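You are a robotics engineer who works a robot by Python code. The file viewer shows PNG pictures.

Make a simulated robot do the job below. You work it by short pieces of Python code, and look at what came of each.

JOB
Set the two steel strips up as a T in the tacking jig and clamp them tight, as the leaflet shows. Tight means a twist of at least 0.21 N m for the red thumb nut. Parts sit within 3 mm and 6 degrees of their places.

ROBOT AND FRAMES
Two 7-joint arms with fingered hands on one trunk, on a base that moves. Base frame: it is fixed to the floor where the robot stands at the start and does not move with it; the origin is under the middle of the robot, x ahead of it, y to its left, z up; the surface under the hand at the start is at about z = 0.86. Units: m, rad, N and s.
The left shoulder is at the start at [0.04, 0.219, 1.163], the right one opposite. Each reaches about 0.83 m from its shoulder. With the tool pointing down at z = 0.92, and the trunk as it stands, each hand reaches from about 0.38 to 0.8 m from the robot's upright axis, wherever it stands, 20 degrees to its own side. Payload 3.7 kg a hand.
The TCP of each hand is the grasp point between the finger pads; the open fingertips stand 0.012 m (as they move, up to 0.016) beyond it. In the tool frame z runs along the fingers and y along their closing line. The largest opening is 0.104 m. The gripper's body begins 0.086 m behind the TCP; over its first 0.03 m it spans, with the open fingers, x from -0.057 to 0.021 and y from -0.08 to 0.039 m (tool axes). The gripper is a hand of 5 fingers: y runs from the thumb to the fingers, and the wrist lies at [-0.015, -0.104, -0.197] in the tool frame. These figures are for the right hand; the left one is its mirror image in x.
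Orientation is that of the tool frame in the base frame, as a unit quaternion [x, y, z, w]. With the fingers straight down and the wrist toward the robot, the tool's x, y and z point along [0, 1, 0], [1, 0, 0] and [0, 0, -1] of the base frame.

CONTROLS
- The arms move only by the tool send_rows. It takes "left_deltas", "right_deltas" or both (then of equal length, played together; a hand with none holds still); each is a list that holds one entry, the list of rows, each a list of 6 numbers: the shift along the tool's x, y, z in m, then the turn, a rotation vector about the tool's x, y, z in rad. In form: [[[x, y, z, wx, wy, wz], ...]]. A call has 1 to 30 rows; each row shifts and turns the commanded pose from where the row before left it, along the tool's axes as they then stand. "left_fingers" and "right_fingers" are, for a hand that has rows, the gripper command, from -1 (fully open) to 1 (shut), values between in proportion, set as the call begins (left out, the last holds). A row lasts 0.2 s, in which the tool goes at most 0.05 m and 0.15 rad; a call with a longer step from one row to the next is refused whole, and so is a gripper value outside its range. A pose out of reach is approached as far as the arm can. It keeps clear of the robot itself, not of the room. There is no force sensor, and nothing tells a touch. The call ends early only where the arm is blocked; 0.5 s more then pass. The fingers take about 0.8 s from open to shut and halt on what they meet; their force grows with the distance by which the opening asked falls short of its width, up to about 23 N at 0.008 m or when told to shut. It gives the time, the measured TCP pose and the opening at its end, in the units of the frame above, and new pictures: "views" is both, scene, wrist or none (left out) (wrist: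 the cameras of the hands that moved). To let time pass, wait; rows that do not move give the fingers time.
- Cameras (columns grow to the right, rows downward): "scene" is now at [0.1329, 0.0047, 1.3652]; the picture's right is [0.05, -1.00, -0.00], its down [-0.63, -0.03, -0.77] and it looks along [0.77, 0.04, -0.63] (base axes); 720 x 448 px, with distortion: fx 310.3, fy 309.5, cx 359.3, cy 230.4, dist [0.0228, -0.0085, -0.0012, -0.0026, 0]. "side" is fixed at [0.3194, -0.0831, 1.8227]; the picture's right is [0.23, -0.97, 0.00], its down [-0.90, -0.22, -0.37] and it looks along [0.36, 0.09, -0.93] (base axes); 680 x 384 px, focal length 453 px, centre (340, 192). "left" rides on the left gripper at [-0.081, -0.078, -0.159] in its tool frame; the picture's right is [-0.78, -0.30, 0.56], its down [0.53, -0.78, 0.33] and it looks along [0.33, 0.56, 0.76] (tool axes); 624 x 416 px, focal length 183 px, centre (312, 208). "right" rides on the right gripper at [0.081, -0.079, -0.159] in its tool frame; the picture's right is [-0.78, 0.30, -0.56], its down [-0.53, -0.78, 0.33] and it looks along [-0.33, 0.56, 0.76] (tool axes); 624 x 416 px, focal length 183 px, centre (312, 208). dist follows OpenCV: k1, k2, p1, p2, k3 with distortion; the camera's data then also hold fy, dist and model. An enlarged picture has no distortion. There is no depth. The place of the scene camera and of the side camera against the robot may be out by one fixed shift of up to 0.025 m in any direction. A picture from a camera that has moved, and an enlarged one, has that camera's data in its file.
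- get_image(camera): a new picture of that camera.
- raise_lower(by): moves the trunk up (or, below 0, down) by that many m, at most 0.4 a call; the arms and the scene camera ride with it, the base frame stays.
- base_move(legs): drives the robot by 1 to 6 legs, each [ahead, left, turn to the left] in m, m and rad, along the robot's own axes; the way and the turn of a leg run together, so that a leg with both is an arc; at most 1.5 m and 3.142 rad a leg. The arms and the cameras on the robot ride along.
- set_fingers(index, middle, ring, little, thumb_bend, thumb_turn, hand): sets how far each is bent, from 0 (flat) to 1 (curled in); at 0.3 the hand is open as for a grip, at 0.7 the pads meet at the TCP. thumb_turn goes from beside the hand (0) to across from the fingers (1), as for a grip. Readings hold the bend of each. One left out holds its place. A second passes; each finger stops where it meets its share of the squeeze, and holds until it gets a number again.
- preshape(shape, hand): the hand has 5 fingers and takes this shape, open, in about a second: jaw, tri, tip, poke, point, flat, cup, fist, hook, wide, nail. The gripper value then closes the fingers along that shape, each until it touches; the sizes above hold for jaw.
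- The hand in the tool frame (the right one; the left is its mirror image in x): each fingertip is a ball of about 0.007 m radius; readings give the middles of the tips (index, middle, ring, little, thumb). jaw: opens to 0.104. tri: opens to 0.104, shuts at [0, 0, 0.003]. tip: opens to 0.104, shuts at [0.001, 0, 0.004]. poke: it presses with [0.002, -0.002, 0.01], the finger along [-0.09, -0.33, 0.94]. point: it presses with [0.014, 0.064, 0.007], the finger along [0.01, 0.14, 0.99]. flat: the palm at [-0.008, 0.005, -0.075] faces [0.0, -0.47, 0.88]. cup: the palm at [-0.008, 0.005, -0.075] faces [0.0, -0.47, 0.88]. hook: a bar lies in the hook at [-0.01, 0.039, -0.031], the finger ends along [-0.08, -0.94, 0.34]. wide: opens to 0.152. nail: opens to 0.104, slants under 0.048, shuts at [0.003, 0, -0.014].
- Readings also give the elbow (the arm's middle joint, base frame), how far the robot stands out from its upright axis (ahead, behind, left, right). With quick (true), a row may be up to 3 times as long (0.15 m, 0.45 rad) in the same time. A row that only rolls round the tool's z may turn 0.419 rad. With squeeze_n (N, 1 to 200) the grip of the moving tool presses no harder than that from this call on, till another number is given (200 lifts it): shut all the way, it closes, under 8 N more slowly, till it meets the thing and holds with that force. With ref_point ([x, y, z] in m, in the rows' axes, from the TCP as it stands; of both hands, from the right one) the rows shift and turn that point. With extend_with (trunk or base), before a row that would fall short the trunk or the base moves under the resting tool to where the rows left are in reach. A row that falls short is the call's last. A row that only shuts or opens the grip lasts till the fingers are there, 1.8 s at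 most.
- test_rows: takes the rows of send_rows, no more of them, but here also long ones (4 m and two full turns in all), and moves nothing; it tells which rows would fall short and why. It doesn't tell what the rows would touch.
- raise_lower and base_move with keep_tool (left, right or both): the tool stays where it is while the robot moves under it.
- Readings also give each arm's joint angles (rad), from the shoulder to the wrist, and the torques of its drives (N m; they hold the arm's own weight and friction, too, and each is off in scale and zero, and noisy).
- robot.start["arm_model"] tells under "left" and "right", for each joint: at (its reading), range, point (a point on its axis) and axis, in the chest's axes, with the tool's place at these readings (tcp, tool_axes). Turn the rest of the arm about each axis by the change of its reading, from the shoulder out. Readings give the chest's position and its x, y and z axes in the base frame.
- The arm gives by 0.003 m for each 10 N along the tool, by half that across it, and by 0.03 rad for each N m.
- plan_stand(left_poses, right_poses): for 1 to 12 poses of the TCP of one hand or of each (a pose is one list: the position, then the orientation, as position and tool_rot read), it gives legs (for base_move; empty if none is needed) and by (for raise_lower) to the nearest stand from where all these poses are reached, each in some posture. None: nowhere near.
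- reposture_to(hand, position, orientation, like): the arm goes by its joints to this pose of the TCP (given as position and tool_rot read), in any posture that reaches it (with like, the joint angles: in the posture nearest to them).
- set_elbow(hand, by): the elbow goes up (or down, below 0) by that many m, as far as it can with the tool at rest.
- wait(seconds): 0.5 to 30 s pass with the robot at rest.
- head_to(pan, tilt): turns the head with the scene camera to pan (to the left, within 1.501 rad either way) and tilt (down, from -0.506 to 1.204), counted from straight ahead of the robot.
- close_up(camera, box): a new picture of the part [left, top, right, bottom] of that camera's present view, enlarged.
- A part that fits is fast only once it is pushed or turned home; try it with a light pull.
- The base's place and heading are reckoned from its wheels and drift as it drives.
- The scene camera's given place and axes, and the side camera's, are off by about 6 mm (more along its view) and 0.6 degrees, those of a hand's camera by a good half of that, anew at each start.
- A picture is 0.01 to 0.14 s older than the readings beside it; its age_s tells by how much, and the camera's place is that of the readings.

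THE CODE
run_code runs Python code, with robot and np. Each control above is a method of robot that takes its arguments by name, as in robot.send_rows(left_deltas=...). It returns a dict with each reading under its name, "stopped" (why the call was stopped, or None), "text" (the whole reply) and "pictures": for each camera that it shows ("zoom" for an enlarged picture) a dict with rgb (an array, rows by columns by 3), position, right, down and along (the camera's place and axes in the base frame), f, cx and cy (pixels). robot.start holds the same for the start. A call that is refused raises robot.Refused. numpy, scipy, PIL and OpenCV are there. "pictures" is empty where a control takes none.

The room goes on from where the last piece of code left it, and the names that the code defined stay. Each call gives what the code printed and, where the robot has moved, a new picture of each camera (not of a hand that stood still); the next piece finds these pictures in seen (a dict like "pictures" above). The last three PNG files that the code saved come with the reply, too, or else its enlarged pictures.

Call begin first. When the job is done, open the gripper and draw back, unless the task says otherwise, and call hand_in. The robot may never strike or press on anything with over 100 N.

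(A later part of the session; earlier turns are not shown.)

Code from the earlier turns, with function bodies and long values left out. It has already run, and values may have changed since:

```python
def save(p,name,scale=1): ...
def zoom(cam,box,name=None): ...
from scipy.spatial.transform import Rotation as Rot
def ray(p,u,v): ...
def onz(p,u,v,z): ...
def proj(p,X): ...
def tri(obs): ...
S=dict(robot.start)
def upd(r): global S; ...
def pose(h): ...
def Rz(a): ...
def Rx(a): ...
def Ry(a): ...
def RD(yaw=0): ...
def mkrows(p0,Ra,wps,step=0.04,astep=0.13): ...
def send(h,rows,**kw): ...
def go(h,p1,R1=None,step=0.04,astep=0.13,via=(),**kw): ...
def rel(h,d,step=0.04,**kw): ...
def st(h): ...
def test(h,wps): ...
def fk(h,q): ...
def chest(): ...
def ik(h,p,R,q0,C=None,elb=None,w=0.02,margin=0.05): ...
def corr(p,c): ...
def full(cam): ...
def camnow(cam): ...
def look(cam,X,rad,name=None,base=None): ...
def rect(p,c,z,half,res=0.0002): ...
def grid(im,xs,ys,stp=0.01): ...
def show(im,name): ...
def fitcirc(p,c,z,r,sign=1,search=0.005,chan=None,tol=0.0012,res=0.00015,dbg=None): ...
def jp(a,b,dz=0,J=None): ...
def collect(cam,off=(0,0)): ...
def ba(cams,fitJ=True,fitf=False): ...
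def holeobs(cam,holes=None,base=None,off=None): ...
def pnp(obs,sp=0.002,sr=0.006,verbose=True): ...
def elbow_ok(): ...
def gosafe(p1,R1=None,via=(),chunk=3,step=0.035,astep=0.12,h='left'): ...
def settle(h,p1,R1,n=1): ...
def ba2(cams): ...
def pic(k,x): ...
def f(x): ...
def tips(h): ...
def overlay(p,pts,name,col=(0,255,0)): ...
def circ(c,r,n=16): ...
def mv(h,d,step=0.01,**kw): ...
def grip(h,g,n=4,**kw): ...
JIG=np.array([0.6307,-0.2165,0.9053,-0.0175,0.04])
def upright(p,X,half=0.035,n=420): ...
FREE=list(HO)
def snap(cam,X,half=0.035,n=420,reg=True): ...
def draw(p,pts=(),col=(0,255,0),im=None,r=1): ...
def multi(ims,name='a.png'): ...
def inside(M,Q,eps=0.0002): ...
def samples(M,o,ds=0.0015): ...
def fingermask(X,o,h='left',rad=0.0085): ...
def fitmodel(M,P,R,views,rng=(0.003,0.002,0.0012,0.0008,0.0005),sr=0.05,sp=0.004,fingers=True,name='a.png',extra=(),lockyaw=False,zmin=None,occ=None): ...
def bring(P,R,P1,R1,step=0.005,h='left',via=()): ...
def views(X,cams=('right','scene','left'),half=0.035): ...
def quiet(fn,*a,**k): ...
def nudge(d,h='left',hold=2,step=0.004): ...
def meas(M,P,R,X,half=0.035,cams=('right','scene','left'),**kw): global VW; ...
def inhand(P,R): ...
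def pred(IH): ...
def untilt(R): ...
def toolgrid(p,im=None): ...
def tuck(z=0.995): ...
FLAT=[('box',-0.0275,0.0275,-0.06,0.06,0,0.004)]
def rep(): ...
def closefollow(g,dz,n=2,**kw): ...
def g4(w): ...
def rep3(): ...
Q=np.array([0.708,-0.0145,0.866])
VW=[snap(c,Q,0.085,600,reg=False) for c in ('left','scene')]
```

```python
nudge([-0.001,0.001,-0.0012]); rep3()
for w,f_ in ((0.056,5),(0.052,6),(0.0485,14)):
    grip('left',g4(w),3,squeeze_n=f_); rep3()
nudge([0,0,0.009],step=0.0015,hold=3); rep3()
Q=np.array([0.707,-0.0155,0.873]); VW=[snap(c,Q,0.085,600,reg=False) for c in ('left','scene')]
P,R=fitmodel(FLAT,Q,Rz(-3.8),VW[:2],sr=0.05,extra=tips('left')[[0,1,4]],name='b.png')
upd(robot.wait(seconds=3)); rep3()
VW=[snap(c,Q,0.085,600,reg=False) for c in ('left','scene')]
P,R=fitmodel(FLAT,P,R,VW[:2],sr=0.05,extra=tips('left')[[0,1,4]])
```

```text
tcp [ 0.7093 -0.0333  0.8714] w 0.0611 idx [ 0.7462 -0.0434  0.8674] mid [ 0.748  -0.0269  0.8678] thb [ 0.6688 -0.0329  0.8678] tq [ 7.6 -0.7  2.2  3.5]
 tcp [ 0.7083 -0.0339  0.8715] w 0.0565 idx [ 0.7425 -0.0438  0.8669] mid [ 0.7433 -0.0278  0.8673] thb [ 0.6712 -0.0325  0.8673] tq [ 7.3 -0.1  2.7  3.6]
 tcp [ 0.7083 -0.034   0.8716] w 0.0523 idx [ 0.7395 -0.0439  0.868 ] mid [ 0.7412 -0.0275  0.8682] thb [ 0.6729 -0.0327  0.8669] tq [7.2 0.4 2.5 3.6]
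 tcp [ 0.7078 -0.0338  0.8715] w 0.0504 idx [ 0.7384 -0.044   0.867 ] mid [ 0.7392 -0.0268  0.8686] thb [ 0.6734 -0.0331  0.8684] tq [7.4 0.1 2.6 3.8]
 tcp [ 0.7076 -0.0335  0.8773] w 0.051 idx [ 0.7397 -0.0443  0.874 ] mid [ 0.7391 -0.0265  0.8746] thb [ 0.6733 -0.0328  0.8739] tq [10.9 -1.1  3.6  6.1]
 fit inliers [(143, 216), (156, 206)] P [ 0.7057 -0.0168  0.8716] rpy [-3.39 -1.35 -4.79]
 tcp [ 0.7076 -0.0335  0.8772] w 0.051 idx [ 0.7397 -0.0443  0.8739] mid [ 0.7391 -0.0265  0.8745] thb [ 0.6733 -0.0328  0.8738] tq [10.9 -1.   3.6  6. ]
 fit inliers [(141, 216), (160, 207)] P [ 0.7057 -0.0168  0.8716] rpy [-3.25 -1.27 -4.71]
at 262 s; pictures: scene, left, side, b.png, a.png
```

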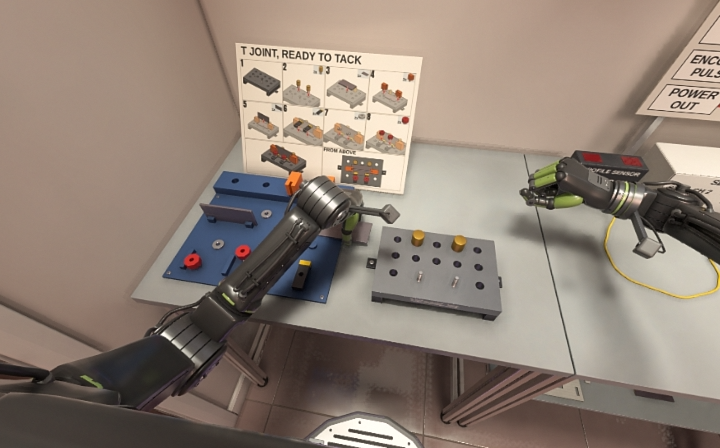

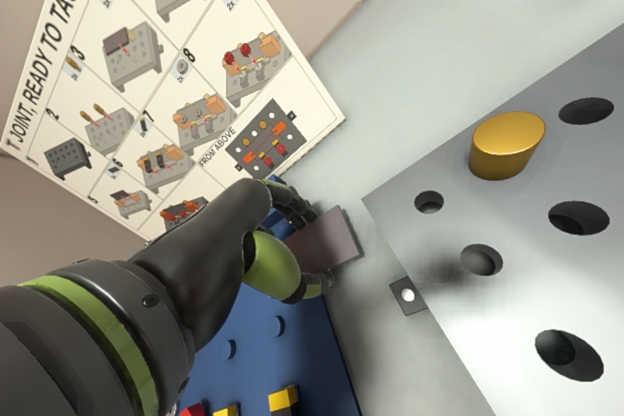

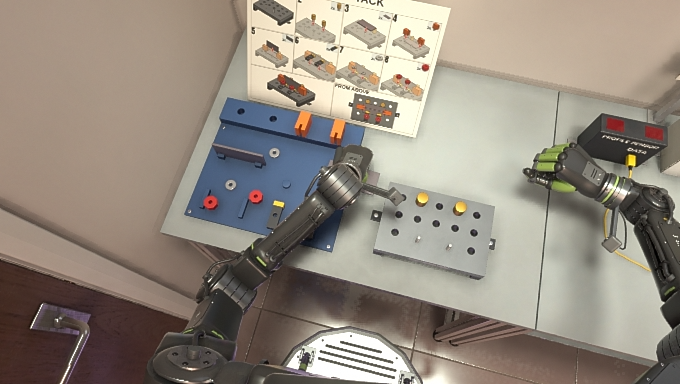

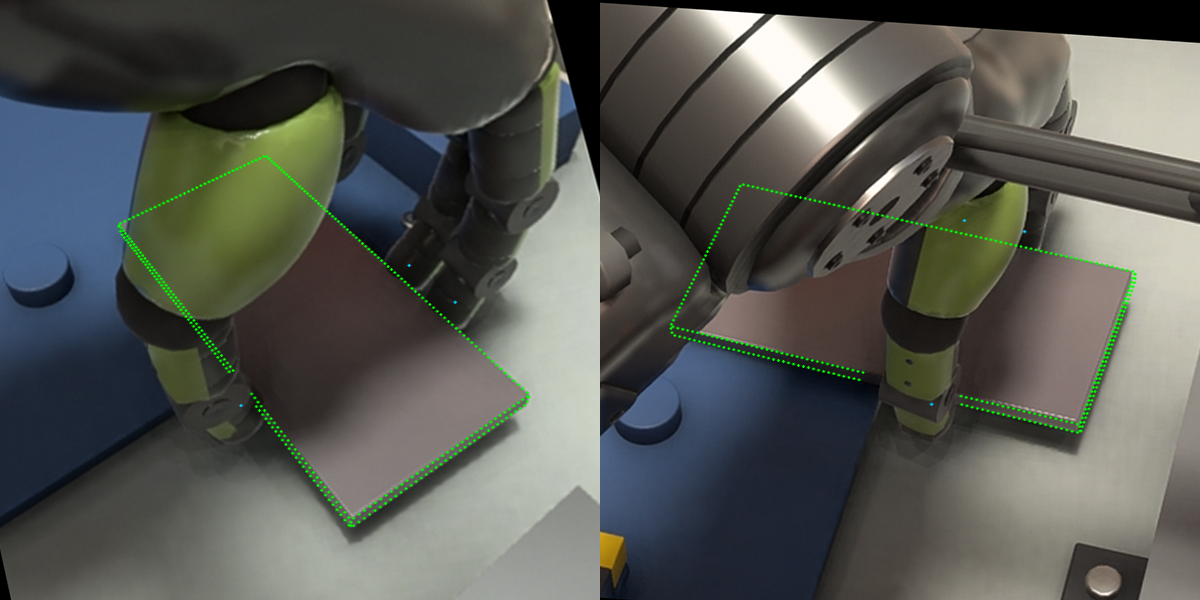

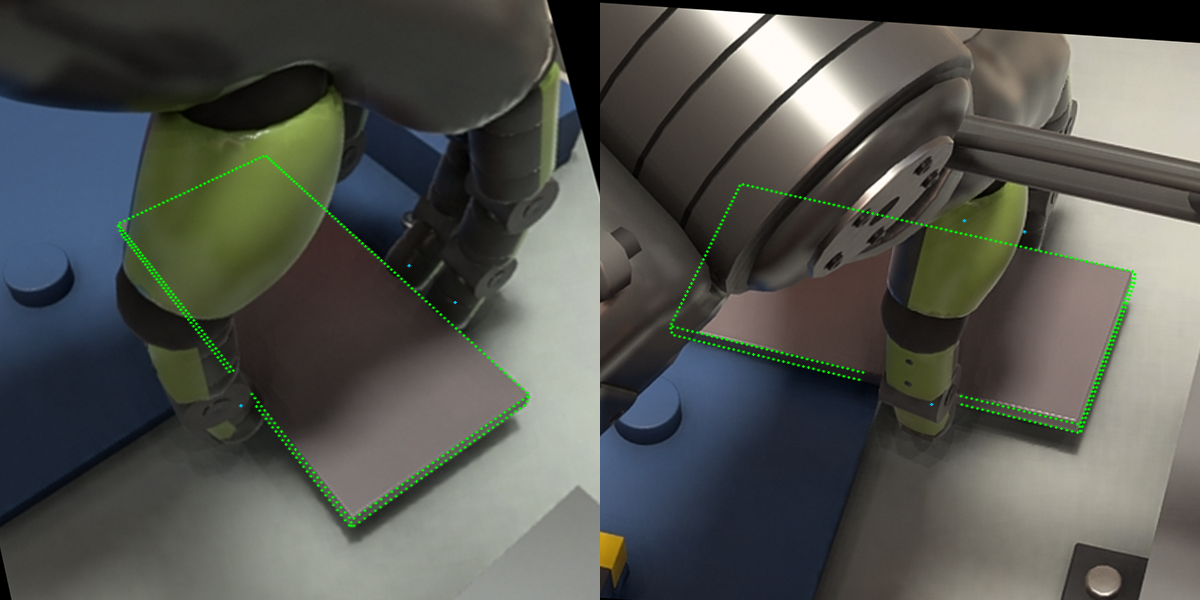

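```python
nudge([0,0,0.006],step=0.0015,hold=3); rep3()
VW=[snap(c,Q+[0,0,0.005],0.085,600,reg=False) for c in ('left','scene')]
P,R=fitmodel(FLAT,P+[0,0,0.005],Rx(-2)@R,VW[:2],sr=0.05,extra=tips('left')[[0,1,4]],rng=(0.004,0.003,0.002,0.001,0.0007))
```

```text
tcp [ 0.7071 -0.0329  0.8834] w 0.0503 idx [ 0.7392 -0.0436  0.8802] mid [ 0.7408 -0.0253  0.8798] thb [ 0.6732 -0.0328  0.8798] tq [10.9 -1.6  3.6  6. ]
 fit inliers [(113, 214), (148, 251)] P [ 0.7043 -0.0166  0.877 ] rpy [-7.51 -0.56 -3.25]
at 263 s; pictures: scene, left, side, a.png
```

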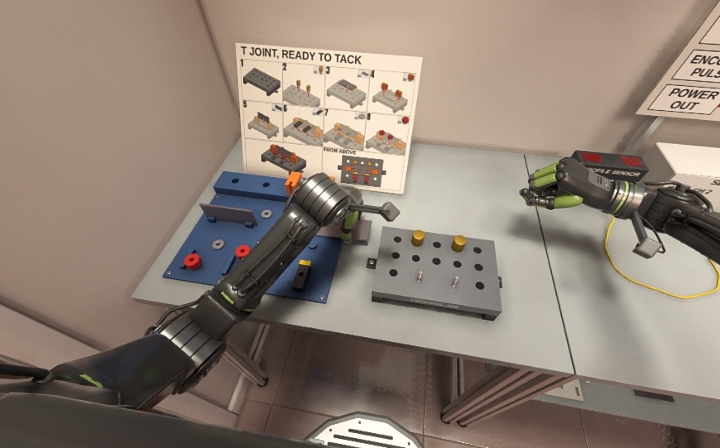

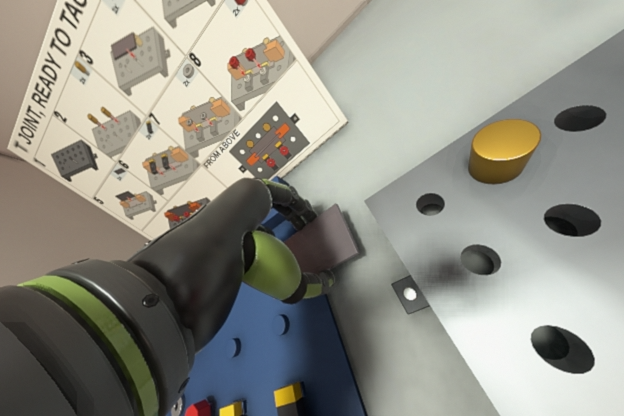

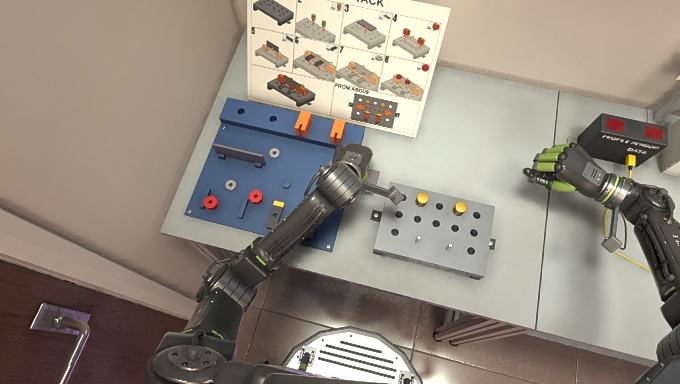

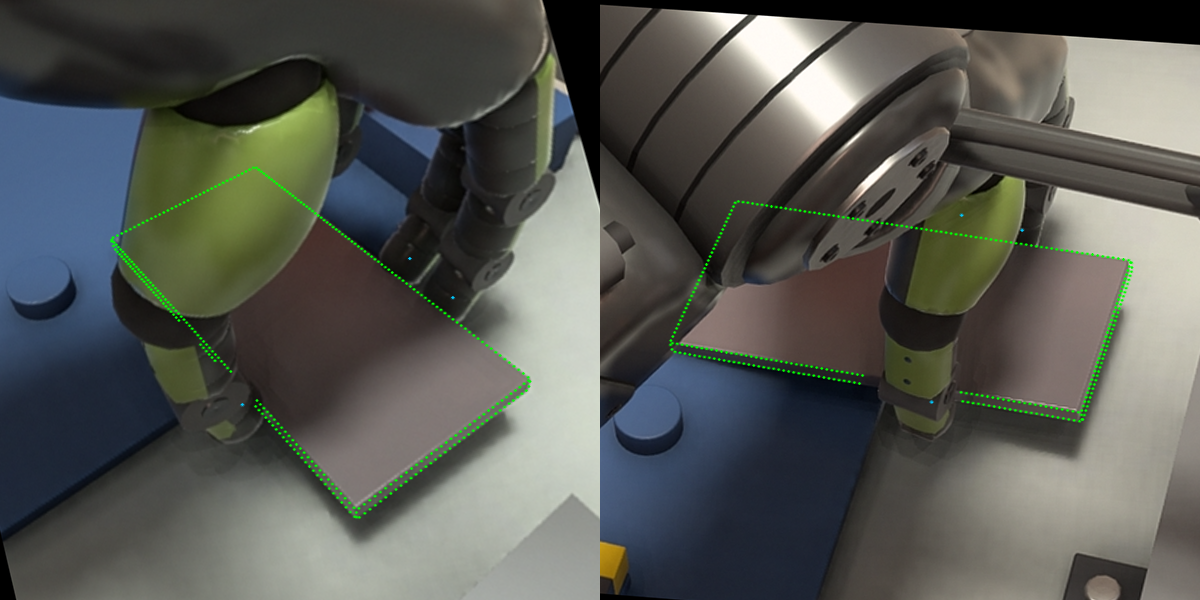

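```python
Rrel=Rz(3.5)@pose('left')[1]   # tool relative to a level strip
def ramp(F,th,psi):
    Rp=Rz(psi)@Rx(-th); Pp=np.array(F)-Rp@[0,0.06,0]; Rt=Rp@Rrel
    G=Pp+Rp@[0,-0.0172,0.0025]; return G-Rt@[0,0,0.0035],Rt,Pp,Rp
F0=np.array([0.7115,0.0432,0.8662]); print(ramp(F0,8.2,-3.5)[0],pose('left')[0])
wps=[ramp(F0,th,-3.5)[:2] for th in (8.3,12,16,20,24,27)]
print(test('left',wps+[ramp([0.677,-0.006,0.8662],27,-1)[:2]]))
p_,R_=pose('left'); send('left',mkrows(p_,R_,wps,0.002,0.025)+[[0.]*6]*2); rep3()
_,_,Pp,Rp=ramp(F0,27,-3.5)
VW=[snap(c,Pp,0.085,420,reg=False) for c in ('left','scene','right')]
P,R=fitmodel(FLAT,Pp,Rp,VW,sr=0.05,extra=tips('left')[[0,1,4]],rng=(0.004,0.003,0.002,0.001,0.0007)); print(Pp)
```

```text
[ 0.7068 -0.0322  0.8832] [ 0.7071 -0.0329  0.8834]
every row is in reach
left fingertips at the last pose, as now bent (base frame): [[0.708, -0.081, 0.908], [0.709, -0.065, 0.9], [0.67, -0.02, 0.954], [0.669, -0.007, 0.953], [0.642, -0.074, 0.905]]
 tcp [ 0.707  -0.0228  0.9085] w 0.0504 idx [ 0.7384 -0.0332  0.909 ] mid [ 0.7406 -0.018   0.9009] thb [ 0.6729 -0.0225  0.9063] tq [10.4  1.4  3.4  6.4]
 fit inliers [(8, 138), (149, 267), (149, 279)] P [ 0.705  -0.0093  0.8953] rpy [-27.46  -0.29  -4.34]
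[ 0.7082 -0.0102  0.8934]
at 268 s; pictures: scene, left, side, a.png
```

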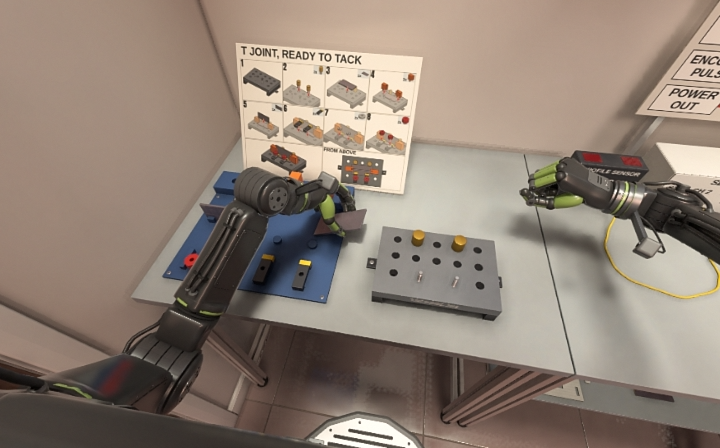

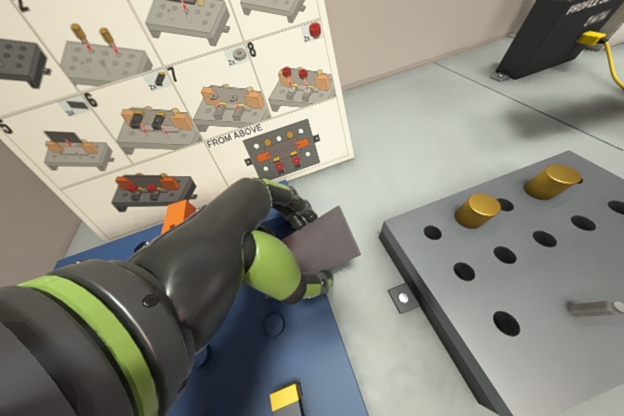

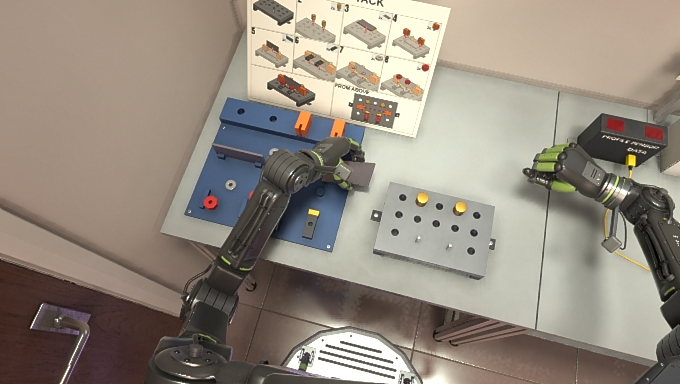

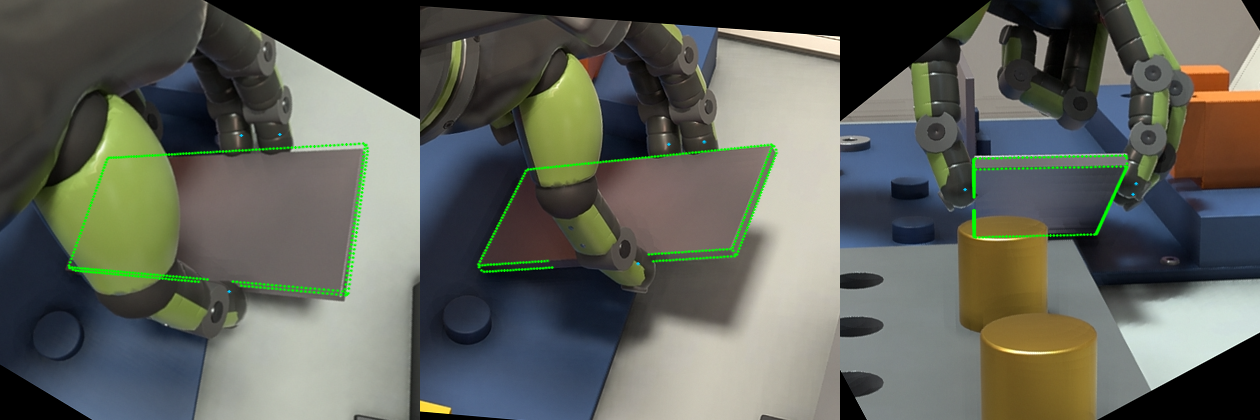

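```python
wps=[ramp([0.706,0.025,0.8662],27,-3)[:2],ramp([0.680,-0.005,0.8662],27,-1)[:2]]
p_,R_=pose('left'); send('left',mkrows(p_,R_,wps,0.003,0.025)+[[0.]*6]*2); rep3(); st('left')
_,_,Pp,Rp=ramp([0.678,-0.005,0.8662],27,-2)
VW=[snap(c,Pp,0.085,420,reg=False) for c in ('left','scene','right')]
P,R=fitmodel(FLAT,Pp,Rp,VW,sr=0.05,extra=[jp(a,0.118) for a in np.arange(-0.07,0.073,0.005)],rng=(0.005,0.003,0.002,0.001,0.0007)); print('top end',P+R@[0,-0.06,0],'foot',P+R@[0,0.06,0])
```

```text
tcp [ 0.6801 -0.0721  0.9081] w 0.0504 idx [ 0.712  -0.0809  0.9085] mid [ 0.7133 -0.0655  0.9005] thb [ 0.646  -0.0736  0.906 ] tq [ 9.1 -0.3  2.9  6.2]
left p [ 0.6801 -0.0721  0.9081] rpy [-26.58  -0.37   0.92] w 0.0504 q [ 0.29  0.21 -0.36  1.94  0.37 -1.34  0.66] elb [0.3388, 0.1442, 0.9413] t 272.5
 fit inliers [(112, 204), (152, 246), (105, 200)] P [ 0.6763 -0.0592  0.8959] rpy [-26.11   0.05  -1.15]
top end [ 0.6752 -0.113   0.9223] foot [ 0.6773 -0.0053  0.8695]
at 273 s; pictures: scene, left, side, a.png
```

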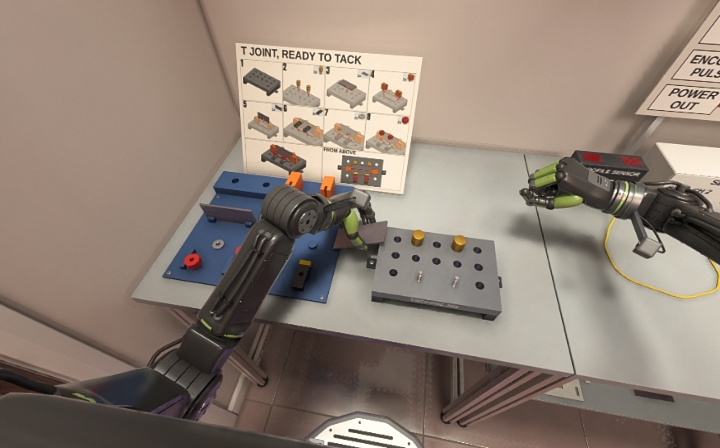

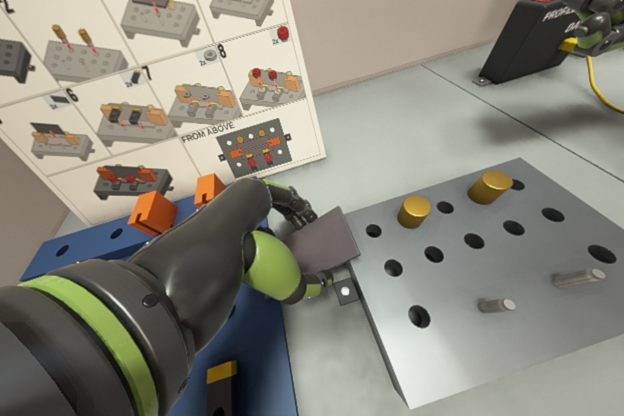

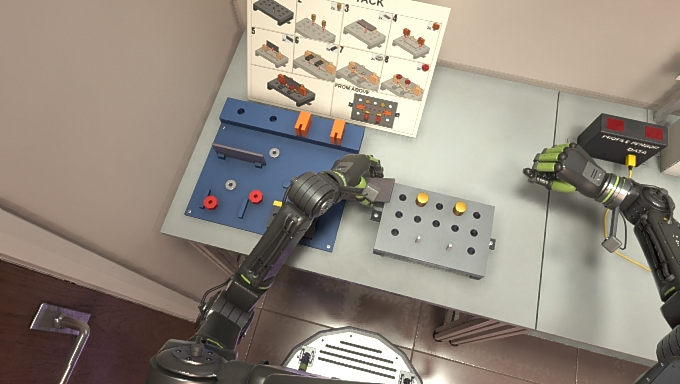

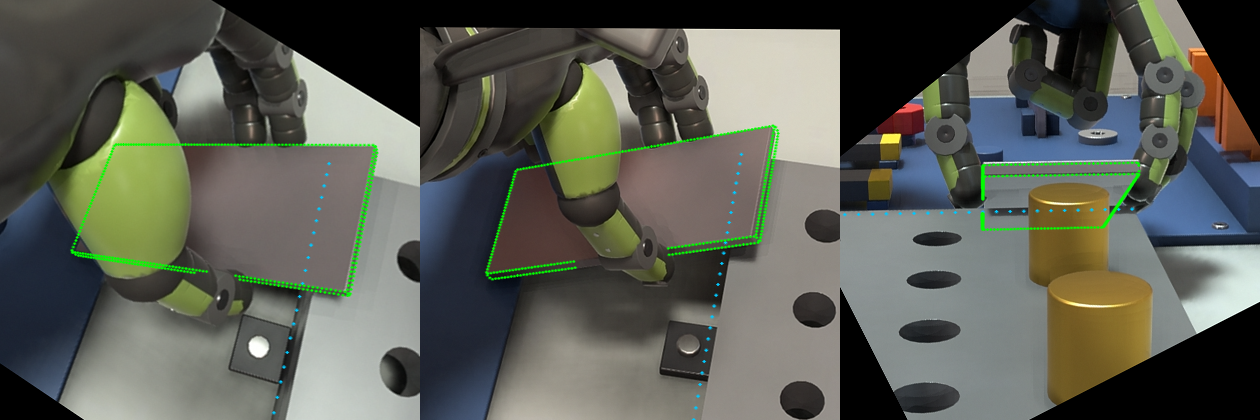

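```python
wps=[ramp([0.680,-0.011,0.8662],27,-1)[:2],ramp([0.680,-0.011,0.8662],22.8,-1)[:2]]
p_,R_=pose('left'); send('left',mkrows(p_,R_,wps,0.0015,0.02)+[[0.]*6]*2); rep3()
_,_,Pp,Rp=ramp([0.677,-0.010,0.8662],23.8,-1.2)
VW=[snap(c,Pp,0.085,420,reg=False) for c in ('left','scene','right')]
P,R=fitmodel(FLAT,Pp,Rp,VW,sr=0.05,rng=(0.004,0.003,0.002,0.001,0.0007),name='b.png'); print('top end',P+R@[0,-0.06,0],'foot',P+R@[0,0.06,0])
u=R[:,1]; gap=(P+u*(-0.0993-P[1])/u[1])[2]-JIG[2]; print('gap at jig edge',gap)
if gap<0.003:
    grip('left',g4(0.062),5,squeeze_n=5); upd(robot.wait(seconds=1))
    VW=[snap(c,Pp,0.085,420,reg=False) for c in ('left','scene','right')]
    P,R=fitmodel(FLAT,P,R,VW,sr=0.05); print('top end',P+R@[0,-0.06,0],'foot',P+R@[0,0.06,0])
```

```text
tcp [ 0.6774 -0.0789  0.9015] w 0.0504 idx [ 0.7093 -0.088   0.9012] mid [ 0.7107 -0.0721  0.8942] thb [ 0.6433 -0.0799  0.8994] tq [ 7.9 -2.   1.6  4.7]
 fit inliers [(137, 210), (145, 275), (98, 163)] P [ 0.6747 -0.0631  0.8916] rpy [-22.57  -0.32  -1.45]
top end [ 0.6732 -0.1185  0.9146] foot [ 0.6762 -0.0077  0.8686]
gap at jig edge 0.0013275348169955459
 fit inliers [(119, 142), (167, 267), (100, 152)] P [ 0.6747 -0.063   0.8916] rpy [-22.45  -0.54  -1.44]
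top end [ 0.6731 -0.1184  0.9145] foot [ 0.6763 -0.0076  0.8687]
at 277 s; pictures: scene, left, side, b.png, a.png
```

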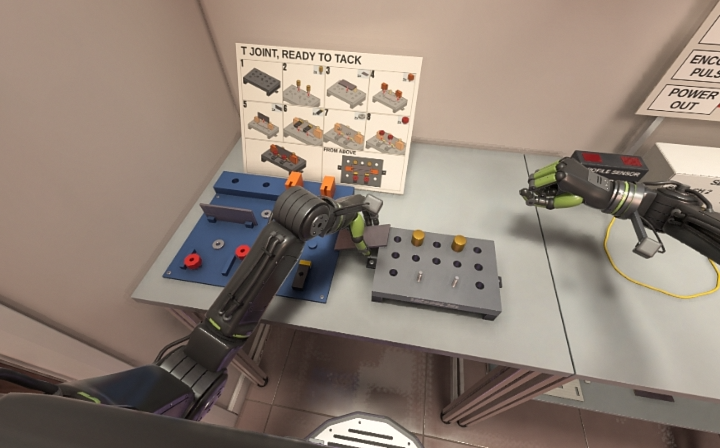

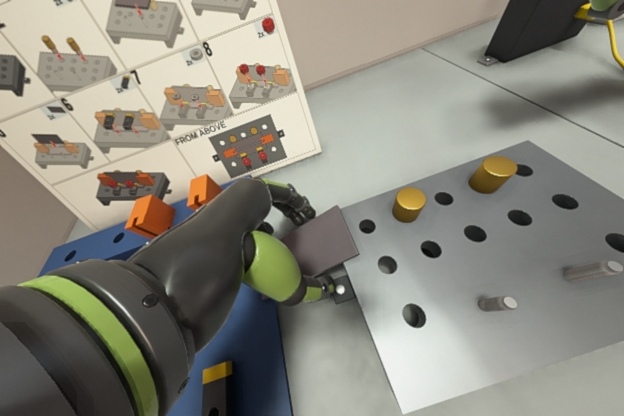

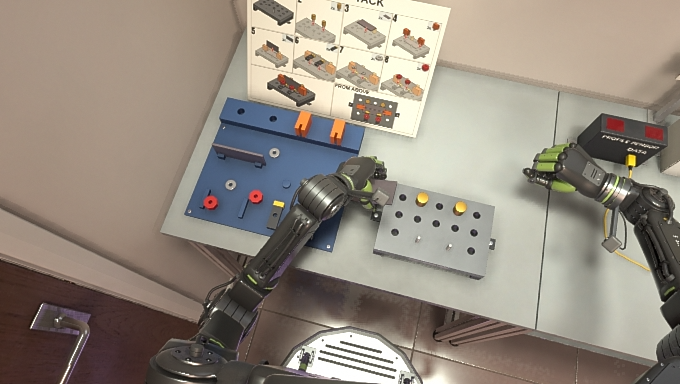

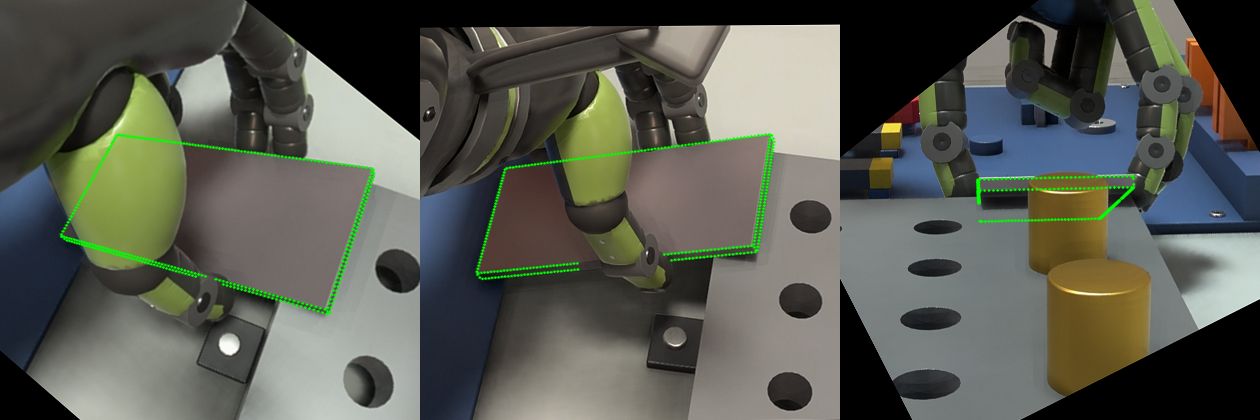

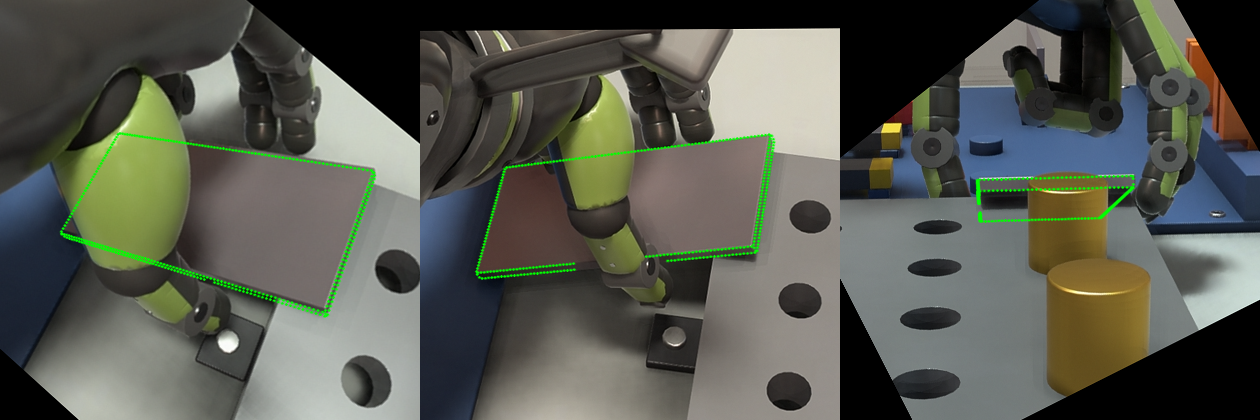

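```python
def tipsin(P,R): return ((tips('left')[[0,1,4]]-P)@R)*1000
print(tipsin(P,R).round(1))
t=tipsin(P,R)/1000; G=(t[0]+t[1])/4+t[2]/2
d=np.array([0.0005,0.0,0.0012])-G; print(d)
nudge(R@d,step=0.003); print(tipsin(P,R).round(1))
t=tipsin(P,R)/1000; G=(t[0]+t[1])/4+t[2]/2; d=np.array([0.0005,0.0,0.0012])-G
if np.linalg.norm(d)>0.001: nudge(R@d*0.7); print(tipsin(P,R).round(1))
for w,f_ in ((0.056,5),(0.052,6),(0.0485,14)):
    grip('left',g4(w),3,squeeze_n=f_)
rep3()
VW=[snap(c,Pp,0.085,420,reg=False) for c in ('left','scene','right')]
P,R=fitmodel(FLAT,P,R,VW,sr=0.05,extra=tips('left')[[0,1,4]],name='b.png'); print(tipsin(P,R).round(1))
nudge([0,0,0.010],step=0.0015,hold=4)
VW=[snap(c,Pp+[0,0,0.008],0.085,420,reg=False) for c in ('left','scene','right')]
P,R=fitmodel(FLAT,P+[0,0,0.009],R,VW,sr=0.05,extra=tips('left')[[0,1,4]],rng=(0.004,0.003,0.002,0.001,0.0007)); print(tipsin(P,R).round(1),'foot',P+R@[0,0.06,0])
```

```text
[[ 42.5 -24.5  -1.6]
 [ 42.   -7.1  -2.6]
 [-35.1 -18.3  -0.7]]
[-0.0031  0.0171  0.0026]
[[ 39.2  -7.    1.1]
 [ 38.7  10.4   0.1]
 [-38.4  -0.8   2. ]]
 tcp [ 0.6751 -0.0612  0.8958] w 0.051 idx [ 0.7078 -0.0694  0.8955] mid [ 0.708  -0.0551  0.8882] thb [ 0.6422 -0.0628  0.8927] tq [ 8.  -0.5  2.2  5.5]
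 fit inliers [(110, 192), (205, 245), (60, 117)] P [ 0.6732 -0.0614  0.8894] rpy [-22.37  -0.58  -1.14]
[[ 34.7  -9.    2.5]
 [ 34.6   7.    1.1]
 [-30.9  -3.2   2.5]]
 fit inliers [(99, 220), (214, 275), (103, 204)] P [ 0.6723 -0.0616  0.9   ] rpy [-22.58  -0.56  -1.35]
[[ 35.3 -10.4   4.1]
 [ 36.    7.1   2.8]
 [-31.   -2.9   3.9]] foot [ 0.6738 -0.0062  0.877 ]
at 285 s; pictures: scene, left, side, b.png, a.png
```

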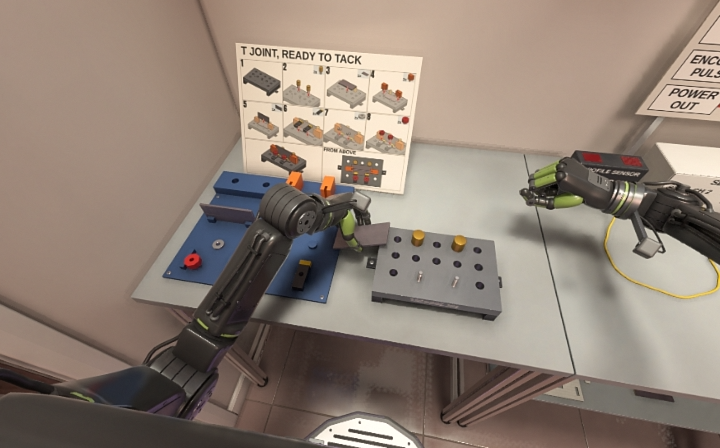

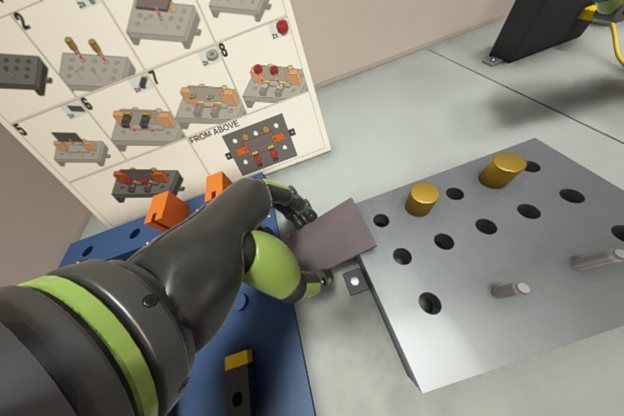

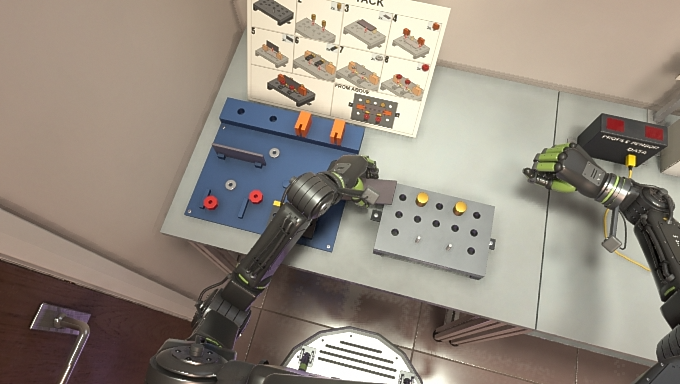

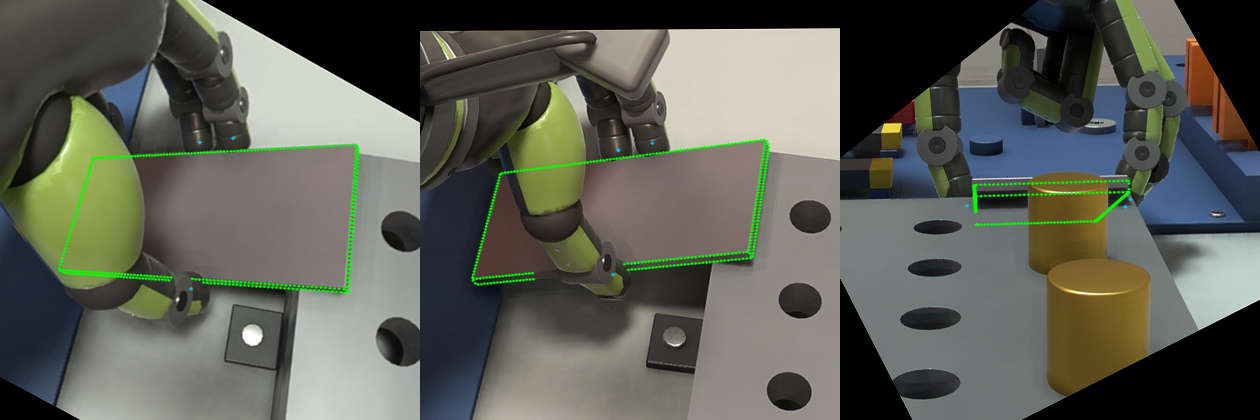

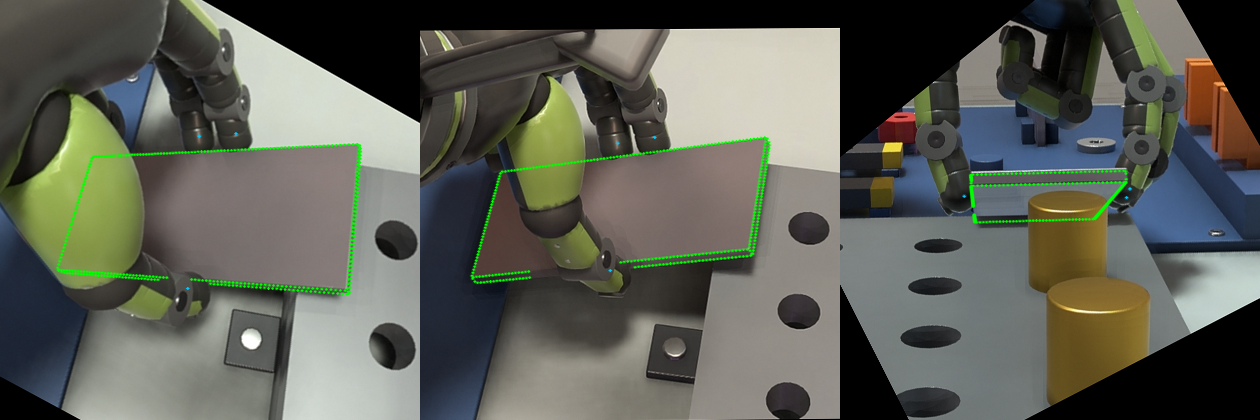

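```python
JY=np.degrees(JIG[3]); RJ=Rz(JY); IH=inhand(P,R)
def carry(IH,wps,step=0.008,astep=0.04,hold=2):
    out=[]
    for P1,R1 in wps:
        Rt=R1@IH[1].T; out.append((np.array(P1)-Rt@IH[0],Rt))
    p_,R_=pose('left'); return send('left',mkrows(p_,R_,out,step,astep)+[[0.]*6]*hold)
carry(IH,[([0.668,-0.066,0.925],RJ)],step=0.004,astep=0.04); rep3()
P,R=pred(IH); VW=[snap(c,P,0.085,420,reg=False) for c in ('left','scene','right')]
P,R=fitmodel(FLAT,P,R,VW,sr=0.05,name='b.png'); print(tipsin(P,R).round(1))
if abs(Rot.from_matrix(R).as_euler('xyz',degrees=True)[0])<5 and S['left_grip_width']>0.048:
    IH=inhand(P,R)
    carry(IH,[([0.645,-0.10,0.946],RJ),(jp(-0.003,0,0.041),RJ),(jp(-0.003,0,0.03),RJ)],step=0.012); st('left')
    P,R=pred(IH); P,R=meas(FLAT,P,R,P,half=0.08,rng=(0.004,0.003,0.002,0.001,0.0007)); print(RJ.T@(P-jp(0,0))*1000)
```

```text
tcp [ 0.6718 -0.0694  0.9311] w 0.0511 idx [ 0.7051 -0.0785  0.928 ] mid [ 0.704  -0.0605  0.9277] thb [ 0.6392 -0.0708  0.928 ] tq [10.5 -1.5  4.1  5.6]
 fit inliers [(111, 179), (101, 183), (118, 166)] P [ 0.6695 -0.0666  0.9237] rpy [0.92 0.17 0.86]
[[ 35.4 -12.4   4.6]
 [ 34.6   5.7   4. ]
 [-30.3  -3.7   4.3]]
left p [ 0.6296 -0.2179  0.9428] rpy [-1.13 -0.66 -1.13] w 0.051 q [ 0.79 -0.   -1.11  1.79  0.13 -1.82  1.14] elb [0.461, 0.068, 1.0167] t 291.0
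 fit inliers [(145, 231), (78, 189), (124, 218)] P [ 0.629  -0.2156  0.9349] rpy [-1.66 -0.27 -2.33]
[-1.7269  0.8742 29.647 ]
at 291 s; pictures: scene, left, side, b.png, a.png
```

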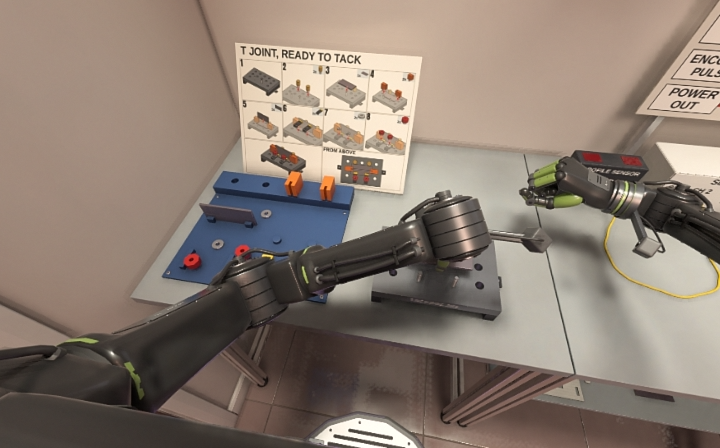

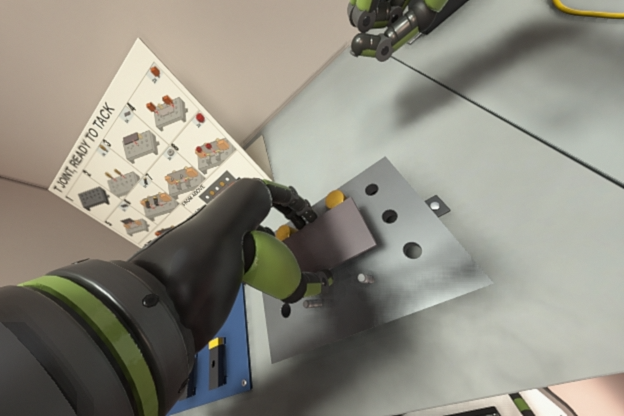

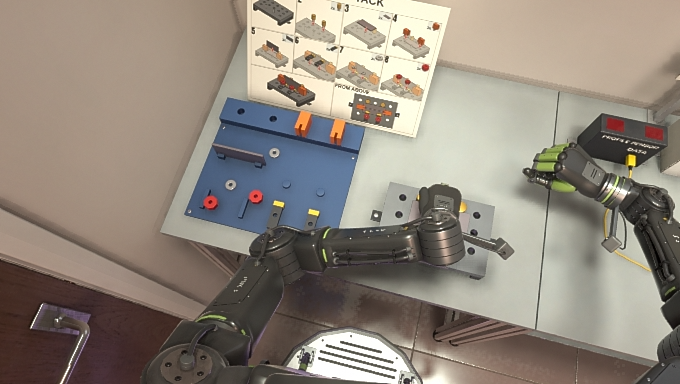

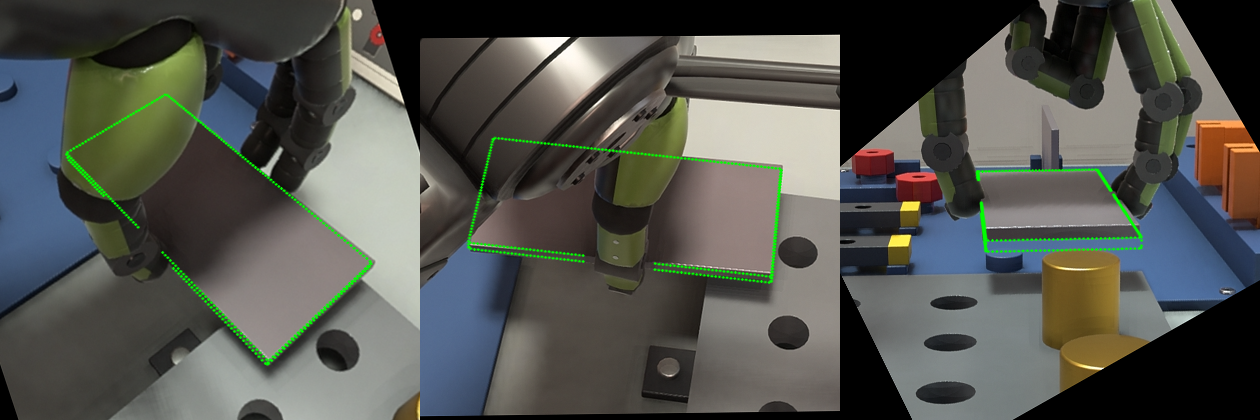

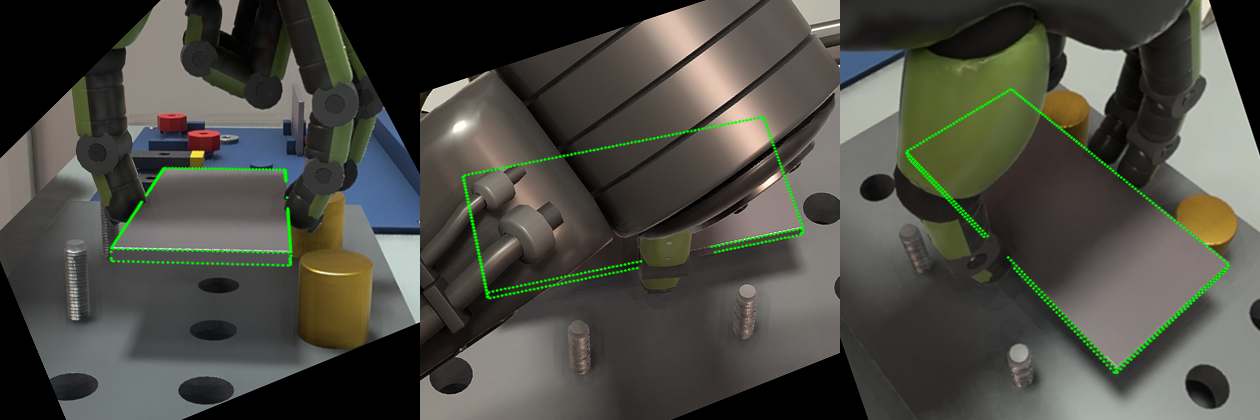

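```python
FREE=[h for h in FREE if h not in [(0,0),(0,1),(0,-1),(1,0)]]
def jo(P): return (RJ.T@(P-jp(0,0))*1000).round(2)
bring(P,R,jp(-0.0025,0,0.012),RJ,step=0.004); nudge([0,0,0])
P,R=meas(FLAT,jp(-0.0025,0,0.012),RJ,jp(0,0,0.012),half=0.08,name='b.png'); print(jo(P))
bring(P,R,jp(-0.0015,0,0.006),RJ,step=0.002); nudge([0,0,0])
P,R=meas(FLAT,jp(-0.0015,0,0.006),RJ,jp(0,0,0.008),half=0.08); print(jo(P)); rep3()
```

```text
fit inliers [(131, 202), (86, 143), (121, 193)] P [ 0.6274 -0.2177  0.9176] rpy [ 0.46 -0.22 -0.93]
[-3.27 -1.24 12.26]
 fit inliers [(105, 202), (86, 153), (125, 168)] P [ 0.6292 -0.2162  0.9109] rpy [ 0.19 -0.16 -0.98]
[-1.49  0.31  5.57]
 tcp [ 0.631  -0.2191  0.9187] w 0.0509 idx [ 0.6645 -0.2264  0.9145] mid [ 0.6634 -0.2103  0.9153] thb [ 0.5982 -0.2189  0.916 ] tq [11.3 -5.9  4.9  4.9]
at 295 s; pictures: scene, left, side, b.png, a.png
```

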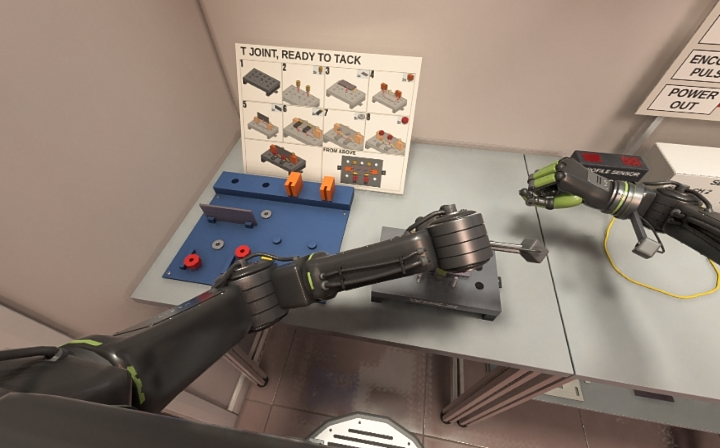

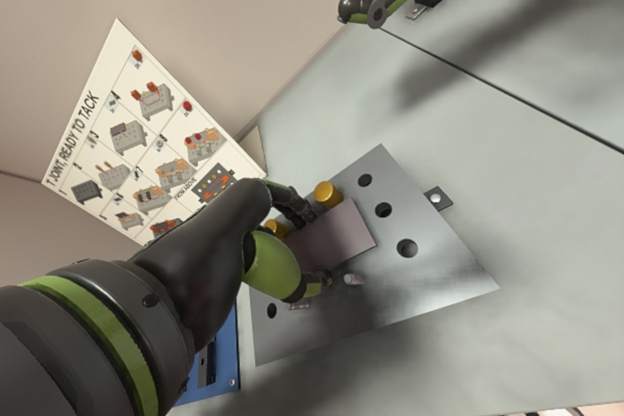

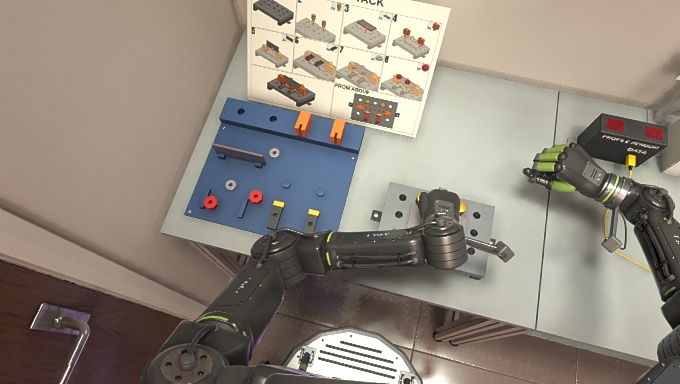

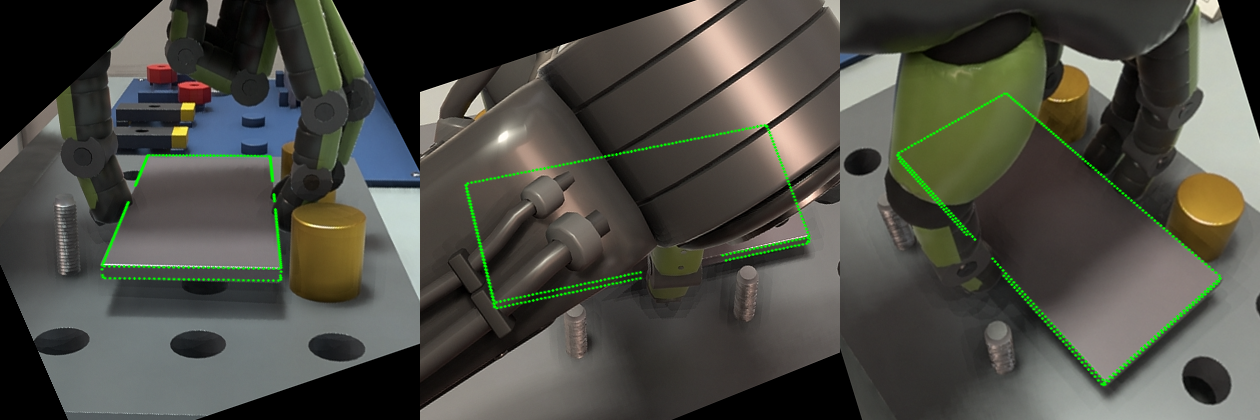

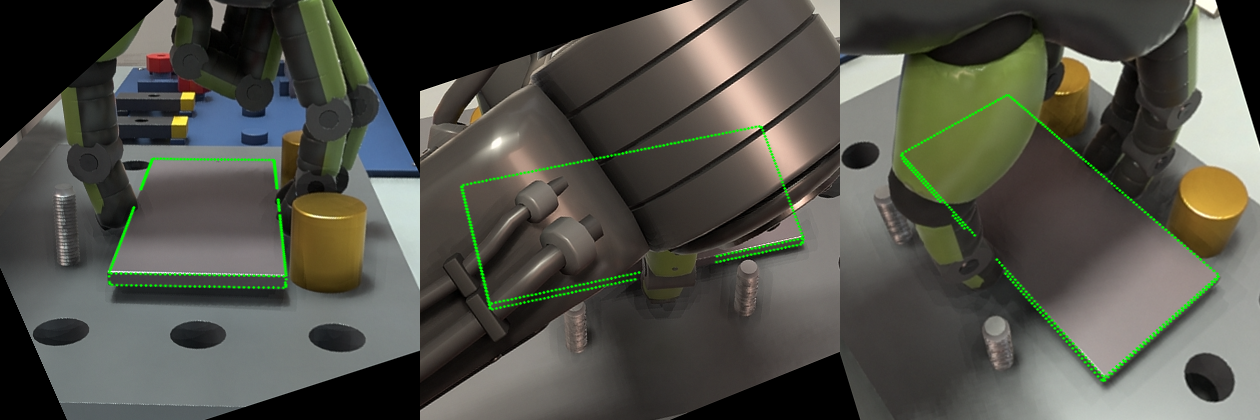

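```python
nudge(RJ@[0.0012,-0.0002,-0.003],step=0.001); rep3()
grip('left',g4(0.0535),4,squeeze_n=3); rep3()
P,R=meas(FLAT,jp(0,0,0.002),RJ,jp(0,0,0.008),half=0.08,name='b.png',rng=(0.004,0.003,0.002,0.001,0.0007)); print(jo(P))
grip('left',g4(0.060),4,squeeze_n=3); rep3()
P,R=meas(FLAT,jp(0,0,0.0),RJ,jp(0,0,0.008),half=0.08); print(jo(P))
```

```text
tcp [ 0.6314 -0.2185  0.9175] w 0.0503 idx [ 0.6647 -0.2271  0.9142] mid [ 0.6659 -0.2093  0.9139] thb [ 0.5986 -0.2184  0.9146] tq [10.6 -5.9  4.4  4.3]
 tcp [ 0.6312 -0.2189  0.9173] w 0.0541 idx [ 0.6654 -0.2277  0.9136] mid [ 0.6659 -0.2098  0.9128] thb [ 0.596  -0.2192  0.9134] tq [ 9.2 -4.6  3.9  3.8]
 fit inliers [(123, 234), (85, 163), (163, 210)] P [ 0.6297 -0.2171  0.9062] rpy [ 0.3  -0.36 -1.13]
[-0.99 -0.65  0.91]
 tcp [ 0.6316 -0.2201  0.9178] w 0.0608 idx [ 0.6681 -0.2286  0.9143] mid [ 0.6721 -0.2105  0.9135] thb [ 0.5939 -0.2207  0.9146] tq [ 9.  -3.8  4.1  3.2]
 fit inliers [(141, 244), (68, 147), (142, 215)] P [ 0.6297 -0.2172  0.9063] rpy [ 0.28 -0.42 -1.16]
[-0.95 -0.74  0.96]
at 299 s; pictures: scene, left, side, b.png, a.png
```

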